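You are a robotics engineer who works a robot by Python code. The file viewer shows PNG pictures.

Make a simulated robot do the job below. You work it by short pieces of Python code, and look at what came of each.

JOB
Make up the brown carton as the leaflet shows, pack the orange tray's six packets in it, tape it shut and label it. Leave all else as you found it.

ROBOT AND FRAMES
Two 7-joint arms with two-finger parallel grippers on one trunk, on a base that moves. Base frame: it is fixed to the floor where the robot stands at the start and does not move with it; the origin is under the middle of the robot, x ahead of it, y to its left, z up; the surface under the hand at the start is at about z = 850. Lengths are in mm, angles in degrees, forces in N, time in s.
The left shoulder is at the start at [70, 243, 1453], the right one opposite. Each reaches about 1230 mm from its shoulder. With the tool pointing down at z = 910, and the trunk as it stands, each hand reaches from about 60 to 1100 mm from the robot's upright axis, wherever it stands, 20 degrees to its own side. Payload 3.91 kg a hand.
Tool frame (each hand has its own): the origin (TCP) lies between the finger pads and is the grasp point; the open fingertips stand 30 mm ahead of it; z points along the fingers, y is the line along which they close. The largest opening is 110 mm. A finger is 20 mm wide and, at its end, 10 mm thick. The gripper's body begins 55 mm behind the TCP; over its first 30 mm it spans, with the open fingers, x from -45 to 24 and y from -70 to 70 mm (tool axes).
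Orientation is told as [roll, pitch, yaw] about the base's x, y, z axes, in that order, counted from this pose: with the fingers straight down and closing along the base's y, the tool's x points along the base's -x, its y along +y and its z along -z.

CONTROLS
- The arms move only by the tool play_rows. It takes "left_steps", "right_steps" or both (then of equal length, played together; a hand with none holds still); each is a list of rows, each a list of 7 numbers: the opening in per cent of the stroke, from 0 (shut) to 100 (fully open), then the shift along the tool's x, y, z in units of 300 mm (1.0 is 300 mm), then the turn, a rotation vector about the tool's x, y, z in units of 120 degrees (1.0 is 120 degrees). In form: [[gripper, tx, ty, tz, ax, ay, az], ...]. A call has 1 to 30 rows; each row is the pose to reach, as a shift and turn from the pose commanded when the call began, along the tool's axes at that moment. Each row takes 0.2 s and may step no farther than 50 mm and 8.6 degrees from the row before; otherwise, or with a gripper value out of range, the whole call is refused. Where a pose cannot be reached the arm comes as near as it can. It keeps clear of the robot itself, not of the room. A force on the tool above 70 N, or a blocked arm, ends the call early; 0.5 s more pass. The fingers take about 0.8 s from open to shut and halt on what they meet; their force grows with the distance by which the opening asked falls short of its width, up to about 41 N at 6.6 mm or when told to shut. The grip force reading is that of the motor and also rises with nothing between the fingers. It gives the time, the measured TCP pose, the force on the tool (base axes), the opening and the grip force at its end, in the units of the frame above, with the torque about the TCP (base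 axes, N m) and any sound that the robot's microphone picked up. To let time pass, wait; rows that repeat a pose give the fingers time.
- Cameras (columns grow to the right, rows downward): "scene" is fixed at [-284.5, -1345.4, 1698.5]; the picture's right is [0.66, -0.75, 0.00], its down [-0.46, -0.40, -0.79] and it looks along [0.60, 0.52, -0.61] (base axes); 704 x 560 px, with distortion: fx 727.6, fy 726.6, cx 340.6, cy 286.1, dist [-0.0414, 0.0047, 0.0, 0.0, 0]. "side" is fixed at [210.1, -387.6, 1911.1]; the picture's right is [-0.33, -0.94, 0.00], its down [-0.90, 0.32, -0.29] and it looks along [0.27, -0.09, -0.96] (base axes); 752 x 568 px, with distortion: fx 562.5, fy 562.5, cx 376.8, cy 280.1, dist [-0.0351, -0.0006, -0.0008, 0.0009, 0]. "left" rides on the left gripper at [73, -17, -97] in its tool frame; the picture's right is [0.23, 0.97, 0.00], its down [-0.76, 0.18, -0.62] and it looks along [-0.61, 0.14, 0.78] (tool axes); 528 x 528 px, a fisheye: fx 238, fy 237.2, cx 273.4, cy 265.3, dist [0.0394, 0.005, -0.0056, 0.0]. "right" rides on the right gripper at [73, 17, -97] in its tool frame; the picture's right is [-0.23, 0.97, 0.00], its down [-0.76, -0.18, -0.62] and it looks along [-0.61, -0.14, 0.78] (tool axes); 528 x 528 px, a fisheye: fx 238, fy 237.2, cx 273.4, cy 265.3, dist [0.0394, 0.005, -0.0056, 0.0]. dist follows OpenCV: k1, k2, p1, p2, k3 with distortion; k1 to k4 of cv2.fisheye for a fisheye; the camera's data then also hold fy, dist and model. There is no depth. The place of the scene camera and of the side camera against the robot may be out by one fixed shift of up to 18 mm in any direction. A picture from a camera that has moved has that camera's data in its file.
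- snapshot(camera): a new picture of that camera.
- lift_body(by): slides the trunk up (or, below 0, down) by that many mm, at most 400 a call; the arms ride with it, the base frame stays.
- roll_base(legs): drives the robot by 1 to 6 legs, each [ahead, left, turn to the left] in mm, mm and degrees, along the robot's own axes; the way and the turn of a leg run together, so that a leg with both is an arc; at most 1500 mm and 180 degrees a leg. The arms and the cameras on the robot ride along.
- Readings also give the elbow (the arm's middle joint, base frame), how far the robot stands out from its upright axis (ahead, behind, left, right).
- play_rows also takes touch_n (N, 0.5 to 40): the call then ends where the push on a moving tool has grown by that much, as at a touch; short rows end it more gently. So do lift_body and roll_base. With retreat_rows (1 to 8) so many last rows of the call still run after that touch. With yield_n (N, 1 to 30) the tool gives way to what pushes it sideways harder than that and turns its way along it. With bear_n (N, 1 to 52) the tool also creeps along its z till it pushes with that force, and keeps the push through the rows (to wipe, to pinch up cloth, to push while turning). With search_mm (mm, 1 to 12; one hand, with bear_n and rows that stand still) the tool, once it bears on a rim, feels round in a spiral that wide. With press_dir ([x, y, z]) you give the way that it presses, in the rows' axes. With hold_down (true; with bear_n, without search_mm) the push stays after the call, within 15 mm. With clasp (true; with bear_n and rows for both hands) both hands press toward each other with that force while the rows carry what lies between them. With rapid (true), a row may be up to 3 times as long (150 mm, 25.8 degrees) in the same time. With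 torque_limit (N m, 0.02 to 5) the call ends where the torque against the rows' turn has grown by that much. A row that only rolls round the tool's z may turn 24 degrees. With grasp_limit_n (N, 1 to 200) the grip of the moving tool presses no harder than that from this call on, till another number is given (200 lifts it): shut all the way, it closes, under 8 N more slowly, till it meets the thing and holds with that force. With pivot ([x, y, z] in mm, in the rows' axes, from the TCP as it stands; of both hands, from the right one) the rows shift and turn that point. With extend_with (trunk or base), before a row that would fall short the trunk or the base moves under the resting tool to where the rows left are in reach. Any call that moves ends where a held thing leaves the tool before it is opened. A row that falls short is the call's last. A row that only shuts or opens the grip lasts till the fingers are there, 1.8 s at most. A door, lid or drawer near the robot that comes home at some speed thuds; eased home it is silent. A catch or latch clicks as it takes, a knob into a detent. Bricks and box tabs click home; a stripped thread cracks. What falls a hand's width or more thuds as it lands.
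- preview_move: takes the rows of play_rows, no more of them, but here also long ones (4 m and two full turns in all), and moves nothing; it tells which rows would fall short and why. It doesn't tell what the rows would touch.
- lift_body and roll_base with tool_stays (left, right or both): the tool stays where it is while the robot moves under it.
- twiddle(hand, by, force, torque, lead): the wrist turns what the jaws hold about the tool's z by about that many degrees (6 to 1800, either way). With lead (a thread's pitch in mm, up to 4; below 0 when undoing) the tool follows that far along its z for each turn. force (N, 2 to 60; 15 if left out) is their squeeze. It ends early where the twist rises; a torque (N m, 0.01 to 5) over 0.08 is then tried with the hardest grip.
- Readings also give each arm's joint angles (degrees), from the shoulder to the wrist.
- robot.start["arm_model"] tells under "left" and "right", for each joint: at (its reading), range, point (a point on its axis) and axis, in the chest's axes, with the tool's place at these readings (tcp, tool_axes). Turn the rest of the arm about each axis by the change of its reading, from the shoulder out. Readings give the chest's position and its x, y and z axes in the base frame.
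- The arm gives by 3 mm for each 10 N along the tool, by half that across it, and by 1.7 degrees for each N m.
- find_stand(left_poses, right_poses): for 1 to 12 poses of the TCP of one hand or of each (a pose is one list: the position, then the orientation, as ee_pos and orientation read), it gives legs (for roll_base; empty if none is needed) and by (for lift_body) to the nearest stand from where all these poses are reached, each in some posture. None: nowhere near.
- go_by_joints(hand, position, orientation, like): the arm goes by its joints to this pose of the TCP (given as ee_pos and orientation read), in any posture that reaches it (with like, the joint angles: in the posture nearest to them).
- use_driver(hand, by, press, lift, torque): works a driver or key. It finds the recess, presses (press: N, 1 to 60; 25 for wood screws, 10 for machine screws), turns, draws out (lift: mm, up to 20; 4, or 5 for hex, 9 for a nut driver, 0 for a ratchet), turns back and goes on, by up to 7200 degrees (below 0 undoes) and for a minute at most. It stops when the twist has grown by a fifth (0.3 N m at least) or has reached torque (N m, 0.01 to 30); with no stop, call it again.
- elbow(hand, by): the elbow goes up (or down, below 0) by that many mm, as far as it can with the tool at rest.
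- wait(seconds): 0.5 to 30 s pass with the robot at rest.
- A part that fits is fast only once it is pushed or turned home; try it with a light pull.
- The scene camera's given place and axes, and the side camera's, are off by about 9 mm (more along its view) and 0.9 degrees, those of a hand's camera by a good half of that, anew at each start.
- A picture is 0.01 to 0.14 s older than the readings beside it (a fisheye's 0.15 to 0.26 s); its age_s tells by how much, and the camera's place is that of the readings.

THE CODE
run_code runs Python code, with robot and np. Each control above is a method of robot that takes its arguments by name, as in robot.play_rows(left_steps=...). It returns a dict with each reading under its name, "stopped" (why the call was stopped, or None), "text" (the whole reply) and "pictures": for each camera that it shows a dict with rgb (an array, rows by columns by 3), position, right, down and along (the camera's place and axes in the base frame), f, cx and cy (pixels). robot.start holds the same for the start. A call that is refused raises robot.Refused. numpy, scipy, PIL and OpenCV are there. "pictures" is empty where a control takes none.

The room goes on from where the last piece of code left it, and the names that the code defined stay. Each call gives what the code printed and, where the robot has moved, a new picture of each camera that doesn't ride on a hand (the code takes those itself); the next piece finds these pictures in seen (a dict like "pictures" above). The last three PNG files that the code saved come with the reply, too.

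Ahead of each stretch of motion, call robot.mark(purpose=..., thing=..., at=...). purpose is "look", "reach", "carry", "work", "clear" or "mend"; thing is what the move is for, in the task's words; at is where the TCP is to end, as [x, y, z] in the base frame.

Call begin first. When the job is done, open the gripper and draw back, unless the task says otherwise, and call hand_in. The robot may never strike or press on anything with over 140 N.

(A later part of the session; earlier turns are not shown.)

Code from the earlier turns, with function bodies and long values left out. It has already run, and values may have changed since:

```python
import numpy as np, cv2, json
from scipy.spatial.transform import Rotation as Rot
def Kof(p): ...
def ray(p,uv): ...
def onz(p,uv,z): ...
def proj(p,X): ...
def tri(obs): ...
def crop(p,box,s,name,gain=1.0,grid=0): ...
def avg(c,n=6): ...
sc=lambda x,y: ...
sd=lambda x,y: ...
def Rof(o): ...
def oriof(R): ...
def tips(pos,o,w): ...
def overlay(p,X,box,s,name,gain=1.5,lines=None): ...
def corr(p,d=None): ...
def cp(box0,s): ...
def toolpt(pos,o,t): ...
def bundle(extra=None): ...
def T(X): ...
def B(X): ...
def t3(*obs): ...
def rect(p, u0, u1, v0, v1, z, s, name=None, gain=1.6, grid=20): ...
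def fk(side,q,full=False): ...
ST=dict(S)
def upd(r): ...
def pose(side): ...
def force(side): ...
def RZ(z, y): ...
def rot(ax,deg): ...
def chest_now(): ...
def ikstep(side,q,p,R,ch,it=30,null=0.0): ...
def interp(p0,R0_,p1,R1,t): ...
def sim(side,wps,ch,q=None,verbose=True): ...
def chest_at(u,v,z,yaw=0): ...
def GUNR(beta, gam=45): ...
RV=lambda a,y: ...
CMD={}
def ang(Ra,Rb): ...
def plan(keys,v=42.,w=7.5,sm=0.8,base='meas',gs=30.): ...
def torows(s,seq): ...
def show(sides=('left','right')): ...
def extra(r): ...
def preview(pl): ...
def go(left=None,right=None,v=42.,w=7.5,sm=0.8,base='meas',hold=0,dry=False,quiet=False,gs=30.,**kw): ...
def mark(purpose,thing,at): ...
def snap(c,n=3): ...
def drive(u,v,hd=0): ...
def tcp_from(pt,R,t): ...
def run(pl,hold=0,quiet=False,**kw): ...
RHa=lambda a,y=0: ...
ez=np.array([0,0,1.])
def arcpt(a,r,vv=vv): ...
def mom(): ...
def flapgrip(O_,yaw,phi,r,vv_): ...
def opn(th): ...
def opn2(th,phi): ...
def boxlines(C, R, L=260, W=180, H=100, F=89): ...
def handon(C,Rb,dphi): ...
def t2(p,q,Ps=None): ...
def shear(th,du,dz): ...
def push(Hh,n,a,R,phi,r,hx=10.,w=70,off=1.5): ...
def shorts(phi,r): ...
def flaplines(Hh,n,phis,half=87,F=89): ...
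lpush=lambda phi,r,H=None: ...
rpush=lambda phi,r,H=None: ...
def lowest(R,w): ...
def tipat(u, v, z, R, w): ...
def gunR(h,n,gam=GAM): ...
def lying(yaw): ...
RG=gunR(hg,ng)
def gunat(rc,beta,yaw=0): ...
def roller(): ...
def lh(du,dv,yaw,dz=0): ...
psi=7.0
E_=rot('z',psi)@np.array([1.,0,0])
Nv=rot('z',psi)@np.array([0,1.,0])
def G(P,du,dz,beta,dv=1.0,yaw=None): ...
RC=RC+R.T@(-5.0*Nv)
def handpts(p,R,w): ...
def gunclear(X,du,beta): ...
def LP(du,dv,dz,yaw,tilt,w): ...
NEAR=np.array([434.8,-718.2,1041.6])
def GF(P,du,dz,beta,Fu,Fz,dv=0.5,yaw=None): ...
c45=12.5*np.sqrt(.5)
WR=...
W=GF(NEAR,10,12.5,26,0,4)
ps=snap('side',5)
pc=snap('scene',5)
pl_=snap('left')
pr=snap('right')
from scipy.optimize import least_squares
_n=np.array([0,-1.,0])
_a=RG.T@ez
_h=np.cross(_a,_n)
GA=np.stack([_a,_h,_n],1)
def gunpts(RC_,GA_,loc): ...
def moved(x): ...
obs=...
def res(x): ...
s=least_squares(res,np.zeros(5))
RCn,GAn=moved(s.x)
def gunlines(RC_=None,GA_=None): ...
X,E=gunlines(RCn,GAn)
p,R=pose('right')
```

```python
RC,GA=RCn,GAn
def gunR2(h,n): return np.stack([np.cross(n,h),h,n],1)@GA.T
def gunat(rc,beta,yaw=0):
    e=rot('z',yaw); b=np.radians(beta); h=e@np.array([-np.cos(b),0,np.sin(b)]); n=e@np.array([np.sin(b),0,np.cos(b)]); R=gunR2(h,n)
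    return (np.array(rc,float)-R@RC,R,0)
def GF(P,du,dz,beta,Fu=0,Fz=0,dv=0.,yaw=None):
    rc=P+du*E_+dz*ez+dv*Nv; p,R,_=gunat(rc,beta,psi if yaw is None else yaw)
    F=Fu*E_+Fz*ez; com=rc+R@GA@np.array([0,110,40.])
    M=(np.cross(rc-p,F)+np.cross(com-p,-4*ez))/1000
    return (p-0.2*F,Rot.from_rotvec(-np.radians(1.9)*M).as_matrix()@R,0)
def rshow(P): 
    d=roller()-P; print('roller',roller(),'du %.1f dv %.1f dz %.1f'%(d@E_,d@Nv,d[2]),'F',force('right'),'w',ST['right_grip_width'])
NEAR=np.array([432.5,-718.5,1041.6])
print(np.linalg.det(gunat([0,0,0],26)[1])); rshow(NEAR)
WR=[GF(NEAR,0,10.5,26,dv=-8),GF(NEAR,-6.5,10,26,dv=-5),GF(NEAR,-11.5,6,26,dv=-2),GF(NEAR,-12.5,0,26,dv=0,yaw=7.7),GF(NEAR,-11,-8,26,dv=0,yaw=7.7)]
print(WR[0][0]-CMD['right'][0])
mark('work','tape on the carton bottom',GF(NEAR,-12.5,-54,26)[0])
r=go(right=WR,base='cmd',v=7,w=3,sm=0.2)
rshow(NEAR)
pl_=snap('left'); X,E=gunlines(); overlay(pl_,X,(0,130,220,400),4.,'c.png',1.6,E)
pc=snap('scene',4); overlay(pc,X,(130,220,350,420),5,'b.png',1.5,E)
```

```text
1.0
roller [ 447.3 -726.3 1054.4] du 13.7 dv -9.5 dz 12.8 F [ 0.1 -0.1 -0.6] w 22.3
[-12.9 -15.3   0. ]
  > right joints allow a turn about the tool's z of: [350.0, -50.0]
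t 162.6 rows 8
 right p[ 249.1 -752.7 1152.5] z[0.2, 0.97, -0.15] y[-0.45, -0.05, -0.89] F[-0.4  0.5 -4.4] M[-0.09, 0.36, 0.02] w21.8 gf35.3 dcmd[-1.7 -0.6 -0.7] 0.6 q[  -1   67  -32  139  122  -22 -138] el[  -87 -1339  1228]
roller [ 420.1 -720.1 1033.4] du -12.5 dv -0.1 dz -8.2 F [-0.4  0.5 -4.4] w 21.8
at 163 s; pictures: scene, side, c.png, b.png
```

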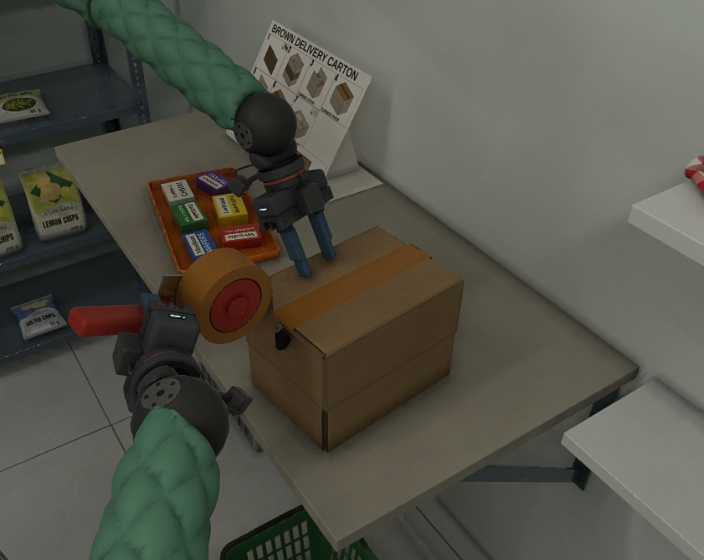

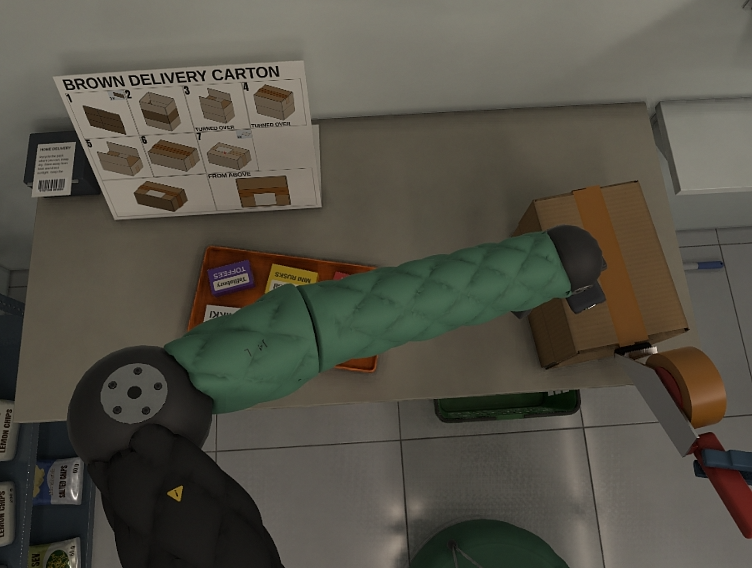

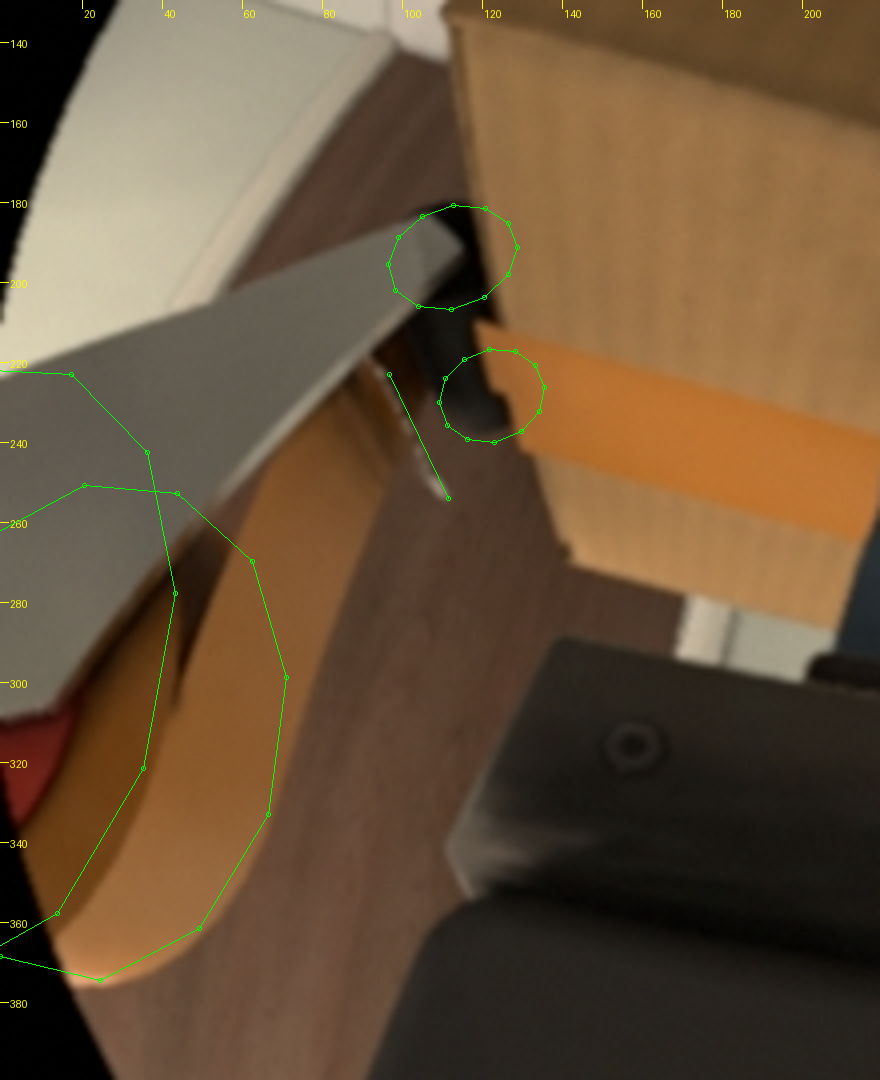

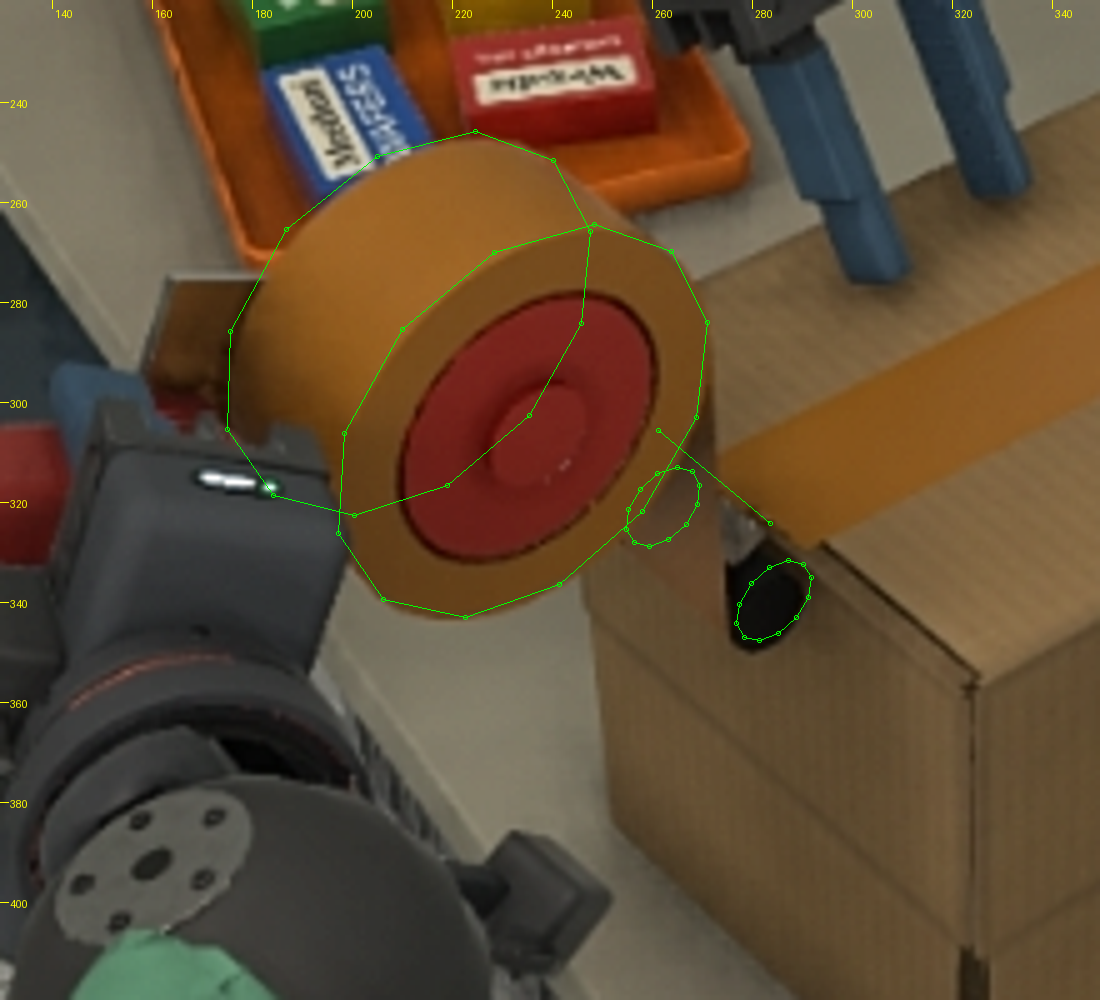

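```python
r=go(right=[GF(NEAR,-4.5,-4,26,yaw=7.7)],base='cmd',v=4,sm=0.3,quiet=True); rshow(NEAR); extra(r)
f=force('right'); du=-4.5+np.clip((6.5+f[0])*0.7,-2,4); print(du)
r=go(right=[GF(NEAR,du,-8,26,yaw=7.7),GF(NEAR,du,-48,26,yaw=7.7)],base='cmd',v=[4,11],sm=0.4); rshow(NEAR)
pl_=snap('left'); X,E=gunlines(); overlay(pl_,X,(0,100,220,370),4.,'c.png',1.6,E)
pc=snap('scene',4); crop(pc,(150,250,350,450),5,'b.png',1.7,20)
ps=snap('side',4); crop(ps,(560,290,752,470),5.5,'a.png',1.7,20)
```

```text
roller [ 423.3 -720.  1036.4] du -9.3 dv -0.4 dz -5.2 F [-4.4 -0.8 -5. ] w 21.8
  > right joints allow a turn about the tool's z of: [340.0, -50.0]
  > heard: rip
-3.060262672909074
  > right joints allow a turn about the tool's z of: [350.0, -40.0]
  > heard: rip
t 165.2 rows 6
 right p[ 253.5 -753.6 1113.6] z[0.2, 0.97, -0.15] y[-0.46, -0.05, -0.89] F[-5.6 -0.7 -3.5] M[-0.2, 1.06, -0.03] w21.9 gf34.7 dcmd[-5.2 -2.4  0.4] 1.4 q[  -3   64  -32  135  122  -24 -142] el[  -98 -1325  1203]
roller [ 422.8 -720.9  992.2] du -9.9 dv -1.2 dz -49.4 F [-5.6 -0.7 -3.5] w 21.9
at 165 s; pictures: scene, side, c.png, b.png, a.png
```

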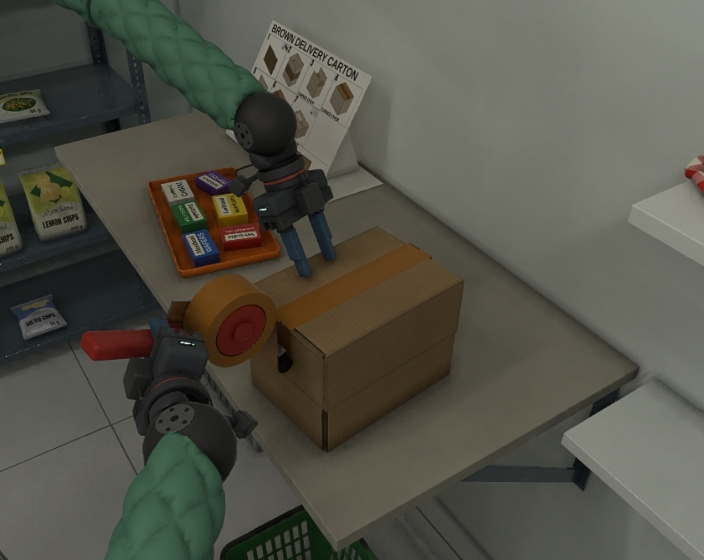

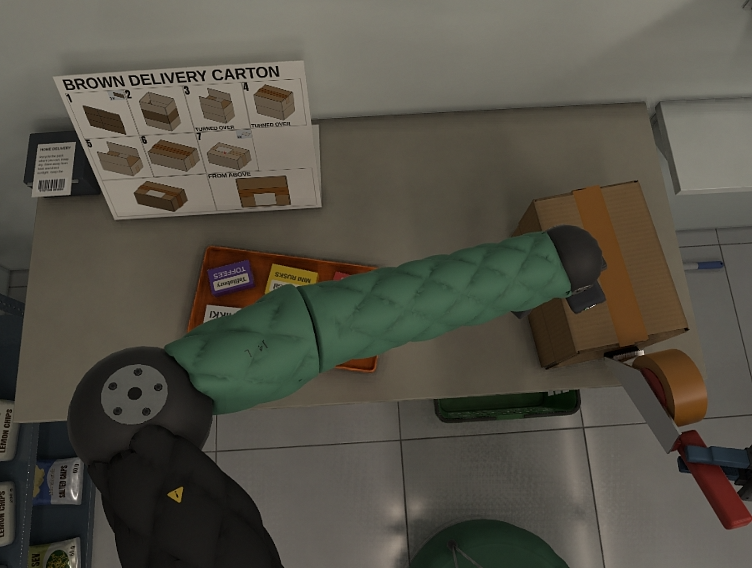

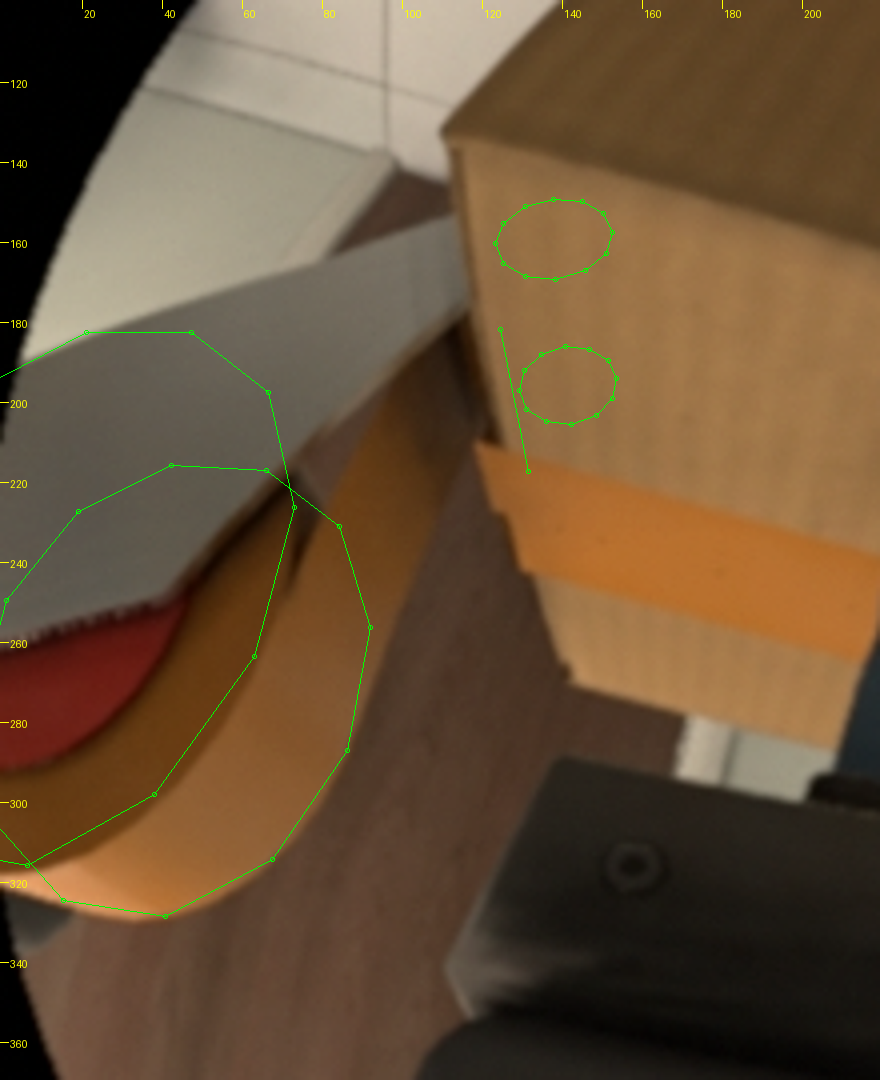

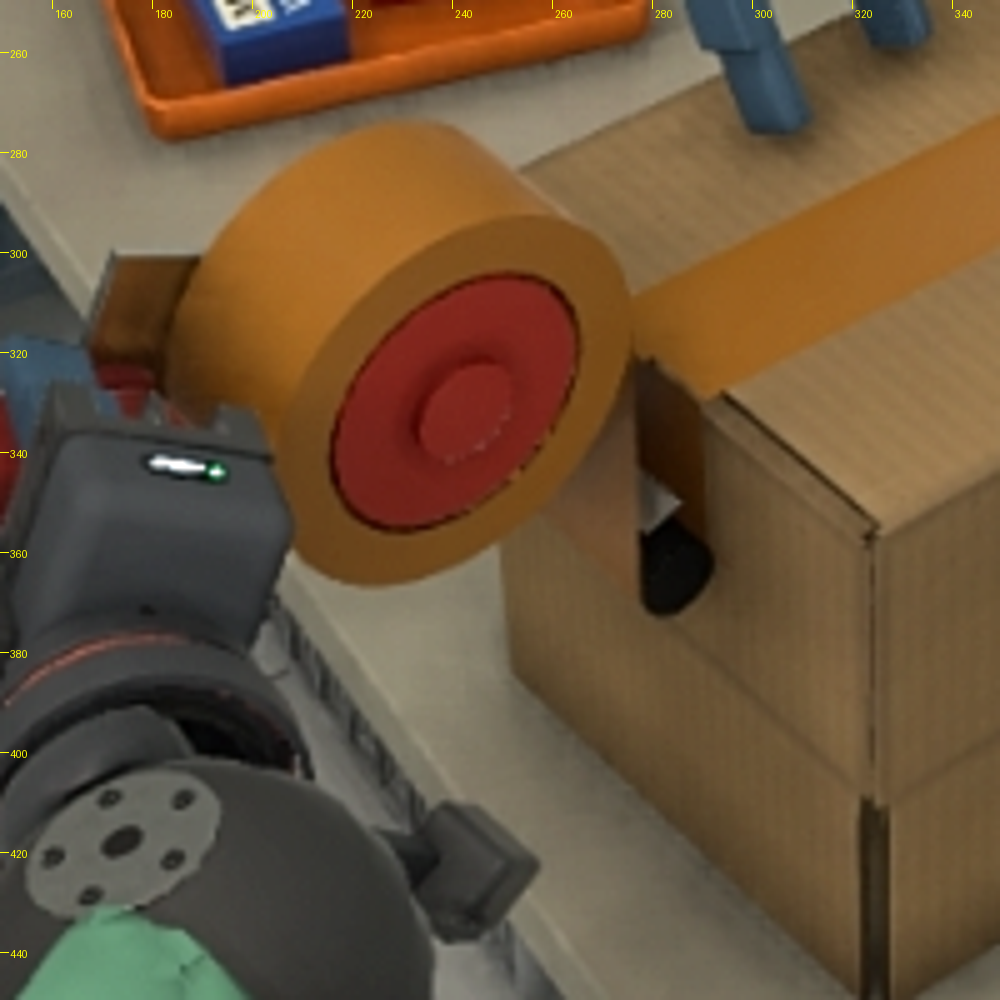

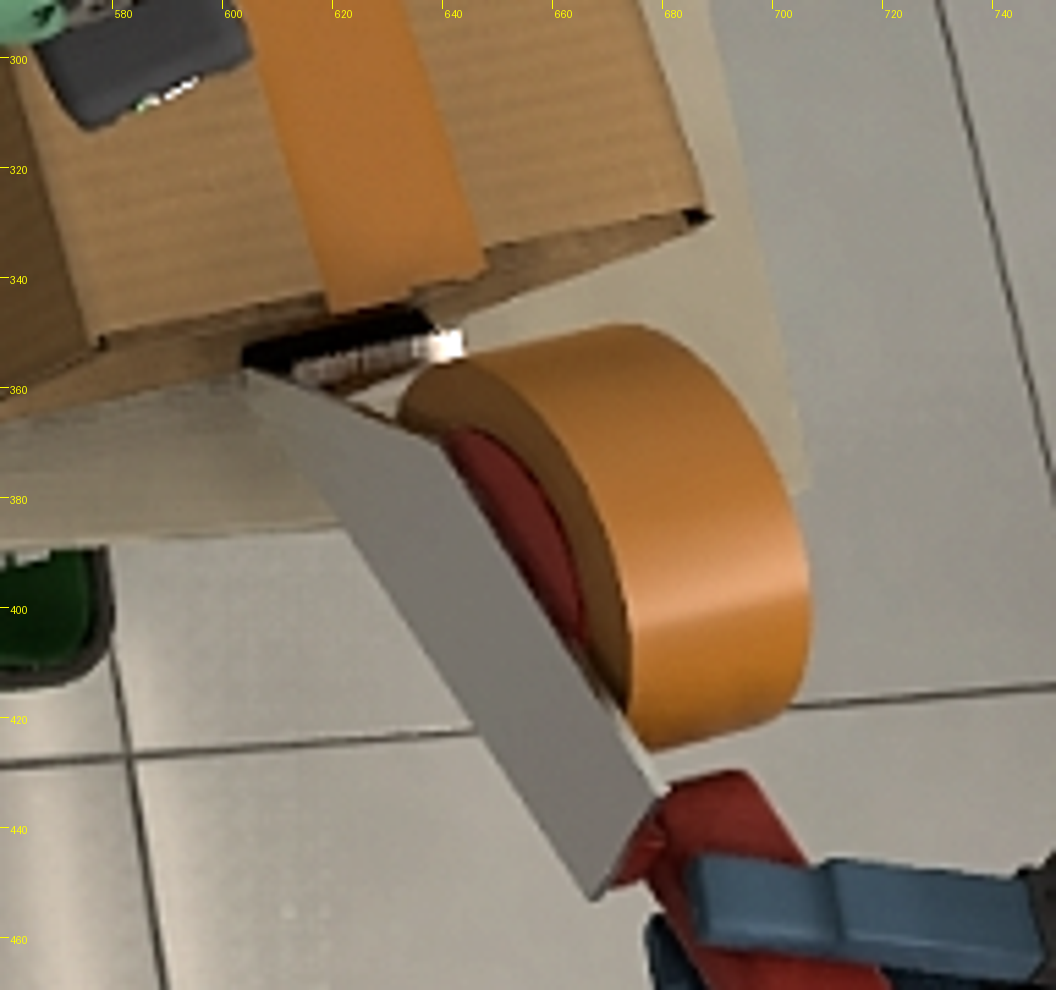

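```python
WR=[GF(NEAR,-7.5,-54,40,-4.5,0,yaw=7.7),GF(NEAR,-8.5,-56,56,-4,0,yaw=7.7)]
mark('work','cut the tape',WR[-1][0])
r=go(right=WR,base='cmd',v=16,w=4,sm=0.4); rshow(NEAR)
pl_=snap('left'); X,E=gunlines(); overlay(pl_,X,(0,130,220,400),4.,'c.png',1.6,E)
pc=snap('scene',4); crop(pc,(180,220,380,420),5,'b.png',1.7,20)
```

```text
> right joints allow a turn about the tool's z of: [310.0, -80.0]
  > heard: snap
t 167.3 rows 9
 right p[ 332.4 -743.1 1178.8] z[0.08, 0.95, -0.3] y[-0.83, -0.11, -0.55] F[-11.2  -1.8   0.7] M[-0.27, 1.31, 0.01] w22.4 gf36.2 dcmd[-4.  -2.5  2.9] 1.6 q[ 27  66 -48 132 116 -33 -94] el[   20 -1329  1245]
roller [ 421.8 -721.7  989. ] du -11.0 dv -1.9 dz -52.6 F [-11.2  -1.8   0.7] w 22.4
at 167 s; pictures: scene, side, c.png, b.png
```

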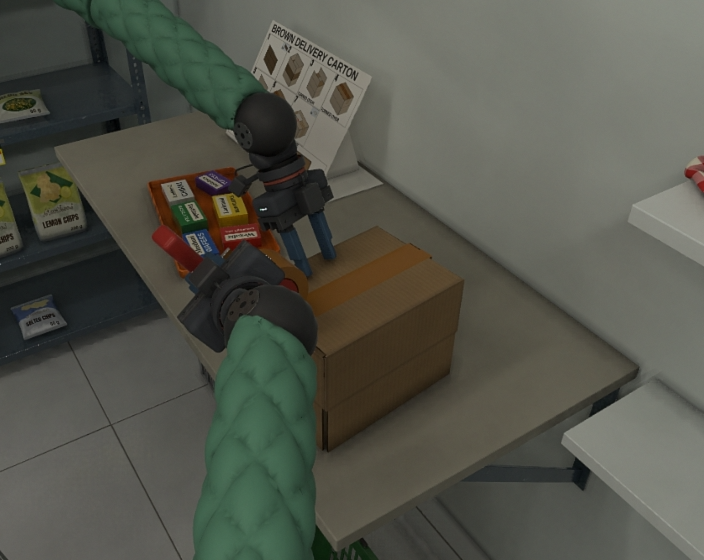

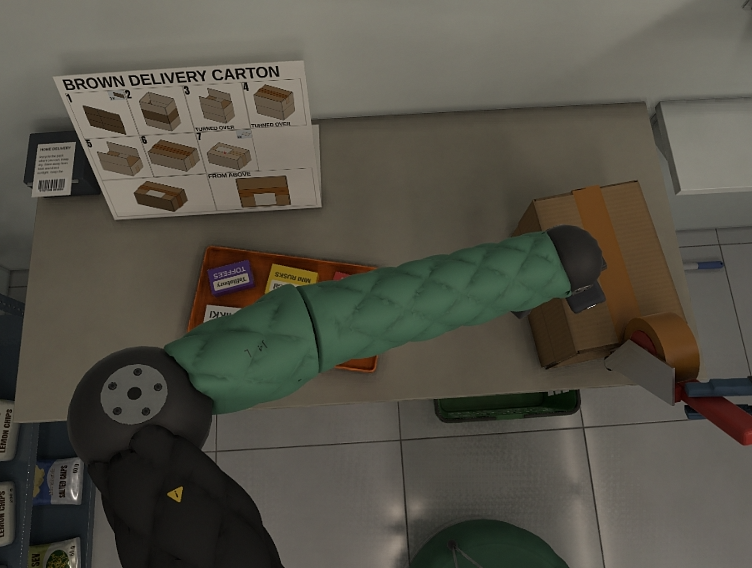

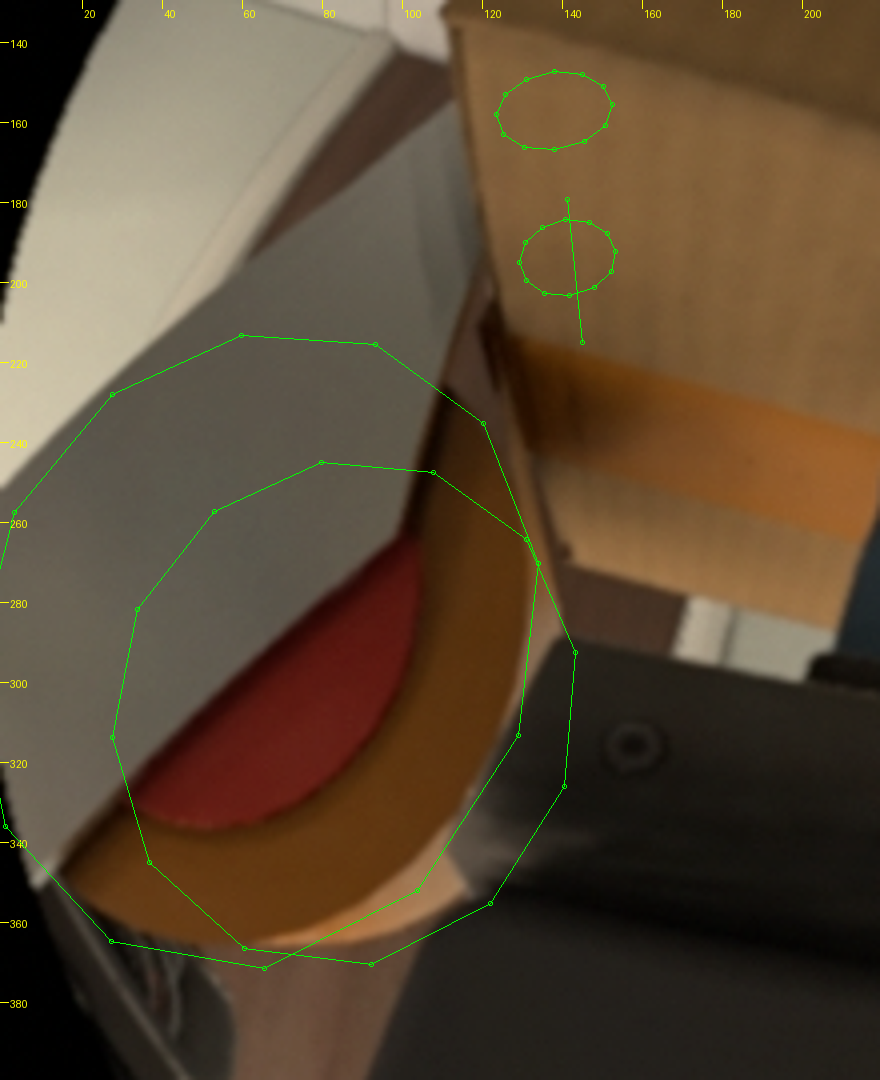

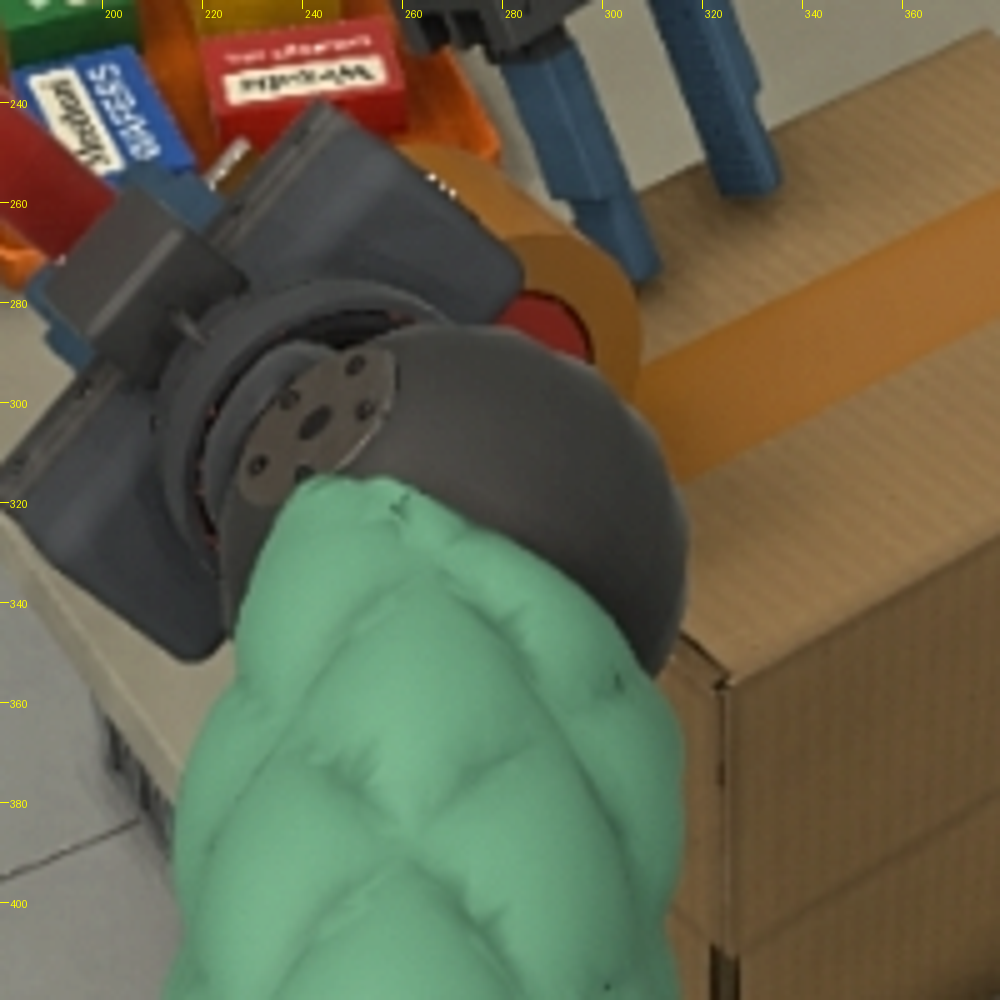

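```python
def gunlie(rc,yaw=0,roll=0):
    h,n=lying(yaw); Q=rot(n,roll); R=gunR2(Q@h,n); return (np.array(rc,float)-R@RC,R,0)
HOME=np.array([775.6,-829.6,878.])
print(gunlie(HOME), lowest(gunlie(HOME)[1],22))
def boxdist(P,C,yaw,half):
    d=np.abs(rot('z',-yaw)@(P-C))-half; return np.linalg.norm(np.maximum(d,0))
def armclear(side,q,ch,C,yaw,half):
    P_,RR=fk(side,q); p=ch[1]@P_+ch[0]; R=ch[1]@RR
    q,e,er,pts=ikstep(side,q,p,R,ch,1,0.1)
    return min(boxdist(pts[3]+(pts[5]-pts[3])*t,C,yaw,half)-(68-22*t) for t in np.linspace(0,1,30))
BC=np.array([562.5,-703.5,946.]); BH=np.array([131,92,96.])
ch=chest_now()
for fw in (100,130):
  for dz in (0,-100):
    c2=(ch[0]+np.array([fw,0,dz]),ch[1]); print('fw',fw,dz)
    q=sim('right',[('off',)+GF(NEAR,-45,-40,56)[:2],('up',)+GF(NEAR,-20,60,75)[:2]],ch,verbose=False)
    q=sim('right',[('mid',)+gunlie([700,-760,1110],3,60)[:2],('over',)+gunlie(HOME+[10,0,150],0,10)[:2],('down',)+gunlie(HOME)[:2]],c2,q)
    print('forearm clearance',armclear('right',q,c2,BC,7,BH))
```

```text
(array([ 807. , -621.2,  887.1]), array([[-0. , -1. ,  0. ],
       [-0.9,  0. , -0.4],
       [ 0.4, -0. , -0.9]]), 0) -31.748867379702403
fw 100 0
mid        q[ 70  37 -63  93 100 -76 -40] err 0,0 worst 0,0 elbow [  403 -1138  1320] wrist [ 732 -781 1443]
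over       q[ 78  17 -91  67  74 -90 -36] err 0,0 worst 0,0 elbow [ 486 -956 1343] wrist [ 817 -589 1259]
down       q[ 69   8 -99  51  66 -84 -38] err 0,0 worst 0,0 elbow [ 471 -871 1256] wrist [ 807 -553 1064]
forearm clearance 27.53384830848583
fw 100 -100
mid        q[ 77  36 -61  93 104 -80 -37] err 0,0 worst 0,0 elbow [  420 -1131  1269] wrist [ 732 -781 1443]
over       q[ 84  18 -92  70  80 -94 -35] err 0,0 worst 0,0 elbow [ 493 -968 1304] wrist [ 817 -589 1259]
down       q[  76   11 -101   61   72  -89  -34] err 0,0 worst 0,0 elbow [ 489 -906 1223] wrist [ 807 -553 1064]
forearm clearance 20.765004817076388
fw 130 0
mid        q[ 69  39 -63  98 100 -75 -38] err 0,0 worst 0,0 elbow [  422 -1153  1317] wrist [ 732 -781 1443]
over       q[ 77  19 -91  73  74 -91 -33] err 0,0 worst 0,0 elbow [ 511 -977 1341] wrist [ 817 -589 1259]
down       q[  69   10 -100   58   66  -85  -33] err 0,0 worst 0,0 elbow [ 499 -897 1257] wrist [ 807 -553 1064]
forearm clearance 30.47845830915432
fw 130 -100
mid        q[ 76  38 -61  97 104 -79 -34] err 0,0 worst 0,0 elbow [  439 -1147  1267] wrist [ 732 -781 1443]
over       q[ 84  20 -92  76  80 -94 -32] err 0,0 worst 0,0 elbow [ 518 -988 1304] wrist [ 817 -589 1259]
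down       q[  77   14 -102   67   72  -89  -30] err 0,0 worst 0,0 elbow [ 517 -928 1226] wrist [ 807 -553 1064]
forearm clearance 24.27263917229527
at 167 s; pictures: none, as the robot has not moved
```

```python
c2=(ch[0]+np.array([110,0,0]),ch[1])
qR=sim('right',[('off',)+GF(NEAR,-45,-40,56)[:2],('up',)+GF(NEAR,-20,60,75)[:2]],ch,verbose=False)
qR=sim('right',[('mid',)+gunlie([700,-760,1110],3,60)[:2],('over',)+gunlie(HOME+[10,0,150],0,10)[:2],('down',)+gunlie(HOME)[:2]],c2,qR,verbose=False)
def clasp(C,yaw,th,rl,rr,gap=0):
    # C: point on the axis; th: turn about the axis; rl, rr: start rolls of the cameras from straight down
    N=rot('z',yaw)@np.array([0,1.,0]); out=[]
    for s,r0 in((1,rl),(-1,rr)):
        z=-s*N; x=rot(N,th+r0)@(-ez); out.append((np.array(C,float)+s*(91+30+gap)*N,np.stack([x,np.cross(z,x),z],1)))
    return out
CC=np.array([562.5,-703.5,962.])
for d in (1,-1):
  for r0 in (-20,20):
    print('dir',d,'r0',r0)
    for k,side in enumerate(('left','right')):
        W=[('pre',)+clasp(CC+[0,0,150],7,0,r0,r0,60)[k],('c0',)+clasp(CC,7,0,r0,r0)[k],('c90',)+clasp(CC+[0,0,90],4,90*d,r0,r0)[k],('c179',)+clasp([585,-700,932],0,179*d,r0,r0)[k]]
        if side=='right': W=[('lift',gunlie(HOME)[0]+[0,0,260],gunlie(HOME)[1])]+W
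        print(side); sim(side,W,c2,None if side=='left' else qR)
```

```text
dir 1 r0 -20
left
pre        q[  27   46  -50  111  136  -35 -106] err 0,0 worst 0,0 elbow [ 159   14 1114] wrist [ 517 -335 1112]
c0         q[  17   32  -43   97  126  -44 -112] err 0,0 worst 0,0 elbow [ 125  -97 1007] wrist [ 525 -395  962]
c90        q[ 24  36 -47 104 127 -42 -15] err 0,0 worst 0,0 elbow [ 166  -62 1048] wrist [ 541 -393 1052]
c179       q[ 23  30 -48  86 132 -54  60] err 0,0 worst 0,0 elbow [ 177 -112 1021] wrist [ 585 -389  932]
right
lift       q[ 84  16 -96  71  76 -99 -32] err 0,0 worst 0,0 elbow [ 507 -946 1400] wrist [ 807 -553 1324]
pre        q[  25   55  -39   96  150  -69 -115] err 0,0 worst 0,0 elbow [  154 -1274  1172] wrist [  608 -1072  1112]
c0         q[  17   41  -33   86  136  -74 -118] err 0,0 worst 0,0 elbow [  139 -1179  1059] wrist [  600 -1012   962]
c90        q[ 16  45 -29  97 136 -68 -20] err 0,0 worst 0,0 elbow [  124 -1210  1081] wrist [  584 -1014  1052]
c179       q[ 14  39 -31  85 135 -69  59] err 0,0 worst 0,0 elbow [  123 -1167  1043] wrist [  585 -1011   932]
dir 1 r0 20
left
pre        q[ 29  48 -53 111 140 -34 -68] err 0,0 worst 0,0 elbow [ 167   22 1127] wrist [ 517 -335 1112]
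c0         q[ 19  33 -46  97 129 -42 -74] err 0,0 worst 0,0 elbow [ 135  -86 1018] wrist [ 525 -395  962]
c90        q[ 25  37 -49 104 130 -40  24] err 0,0 worst 0,0 elbow [ 174  -53 1059] wrist [ 541 -393 1052]
c179       q[ 24  31 -50  86 134 -53  99] err 0,0 worst 0,0 elbow [ 183 -106 1027] wrist [ 585 -389  932]
right
lift       q[ 84  16 -96  71  76 -99 -32] err 0,0 worst 0,0 elbow [ 507 -946 1400] wrist [ 807 -553 1324]
pre        q[ 27  56 -42  96 152 -69 -76] err 0,0 worst 0,0 elbow [  158 -1279  1183] wrist [  608 -1072  1112]
c0         q[ 18  42 -36  86 139 -73 -80] err 0,0 worst 0,0 elbow [  146 -1190  1071] wrist [  600 -1012   962]
c90        q[ 17  46 -31  97 138 -67  18] err 0,0 worst 0,0 elbow [  129 -1218  1091] wrist [  584 -1014  1052]
c179       q[ 15  40 -32  85 136 -68  98] err 0,0 worst 0,0 elbow [  126 -1173  1049] wrist [  585 -1011   932]
dir -1 r0 -20
left
pre        q[  27   46  -50  111  136  -35 -106] err 0,0 worst 0,0 elbow [ 159   14 1114] wrist [ 517 -335 1112]
c0         q[  17   32  -43   97  126  -44 -112] err 0,0 worst 0,0 elbow [ 125  -97 1007] wrist [ 525 -395  962]
c90        q[   7   10  -13  104   95  -72 -172] err 0,9 worst 0,9 elbow [  70 -278  928] wrist [ 541 -393 1052]
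c179       q[   9    1   -5   87   91  -86 -172] err 3,112 worst 3,112 elbow [  85 -356  925] wrist [ 585 -389  934]
right
lift       q[ 84  16 -96  71  76 -99 -32] err 0,0 worst 0,0 elbow [ 507 -946 1400] wrist [ 807 -553 1324]
pre        q[  25   55  -39   96  150  -69 -115] err 0,0 worst 0,0 elbow [  154 -1274  1172] wrist [  608 -1072  1112]
c0         q[  17   41  -33   86  136  -74 -118] err 0,0 worst 0,0 elbow [  139 -1179  1059] wrist [  600 -1012   962]
c90        q[   9   10   10   97  102 -101 -172] err 0,10 worst 0,10 elbow [ 102 -946  937] wrist [  584 -1014  1052]
c179       q[   9    3   16   85   92 -104 -172] err 2,112 worst 2,112 elbow [ 100 -884  928] wrist [  584 -1011   935]
dir -1 r0 20
left
pre        q[ 29  48 -53 111 140 -34 -68] err 0,0 worst 0,0 elbow [ 167   22 1127] wrist [ 517 -335 1112]
c0         q[ 19  33 -46  97 129 -42 -74] err 0,0 worst 0,0 elbow [ 135  -86 1018] wrist [ 525 -395  962]
c90        q[  11   21  -25  104  106  -60 -143] err 0,0 worst 0,0 elbow [  97 -181  960] wrist [ 541 -393 1052]
c179       q[   9    1   -6   86   92  -86 -172] err 1,72 worst 1,72 elbow [  86 -351  925] wrist [ 585 -389  933]
right
lift       q[ 84  16 -96  71  76 -99 -32] err 0,0 worst 0,0 elbow [ 507 -946 1400] wrist [ 807 -553 1324]
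pre        q[ 27  56 -42  96 152 -69 -76] err 0,0 worst 0,0 elbow [  158 -1279  1183] wrist [  608 -1072  1112]
c0         q[ 18  42 -36  86 139 -73 -80] err 0,0 worst 0,0 elbow [  146 -1190  1071] wrist [  600 -1012   962]
c90        q[   9   27   -6   97  117  -84 -148] err 0,0 worst 0,0 elbow [   94 -1084   982] wrist [  584 -1014  1052]
c179       q[   9    4   15   85   93 -104 -172] err 1,72 worst 1,72 elbow [  98 -892  928] wrist [  585 -1011   933]
at 167 s; pictures: none, as the robot has not moved
```

```python
r0=20
LC=clasp(CC+[-110,0,35],7,0,r0,r0,60)[0]
pL,RL_=pose('left')
mid=interp(pL,RL_,LC[0],LC[1],0.5)[1]
WLk=[(pL+[0,3,12],RL_,30),(np.array([495,-545,1100.]),mid,30),(LC[0],LC[1],30)]
WRk=[GF(NEAR,-36,-50,54),GF(NEAR,-48,20,63),GF(NEAR,-10,62,78)]
mark('clear','tape gun off the carton',WRk[-1][0])
go(left=WLk,right=WRk,base='cmd',dry=True)
r=go(left=WLk,right=WRk,base='cmd',v=[16,36,40])
pc=snap('scene',4); crop(pc,(200,200,480,460),4,'b.png',1.7,20)
ps=snap('side',4); rect(ps,360,760,-860,-540,1043,2.6,'a.png',1.8,20)
pl_=snap('left'); pr=snap('right'); crop(np.hstack([pl_['rgb'],pr['rgb']]),(0,0,1056,528),1.4,'c.png',1.3)
```

```text
preview 13 rows: every row is in reach
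  > left joints allow a turn about the tool's z of: [110.0, -270.0]
  > right joints allow a turn about the tool's z of: [270.0, -120.0]
t 170.7 rows 14
 left  p[ 429.7 -522.4  996.7] z[0.12, -0.99, -0.0] y[0.94, 0.11, -0.33] F[-0.1 -0.   0.4] M[-0.01, -0.01, -0.01] w29.5 gf0.0 dcmd[-0.7  1.5 -0.3] 0.5 q[ 23  44 -54 103 144 -38 -82] el[  35   -6 1091]
 right p[ 409.3 -730.1 1313. ] z[-0.04, 0.94, -0.35] y[-0.97, -0.11, -0.2] F[-0.3  0.  -4.2] M[-0.02, 0.13, 0.02] w21.8 gf35.1 dcmd[-1.9  0.2 -0.9] 0.2 q[ 47  60 -48 126 121 -48 -60] el[  113 -1299  1276]
at 171 s; pictures: scene, side, b.png, a.png, c.png
```

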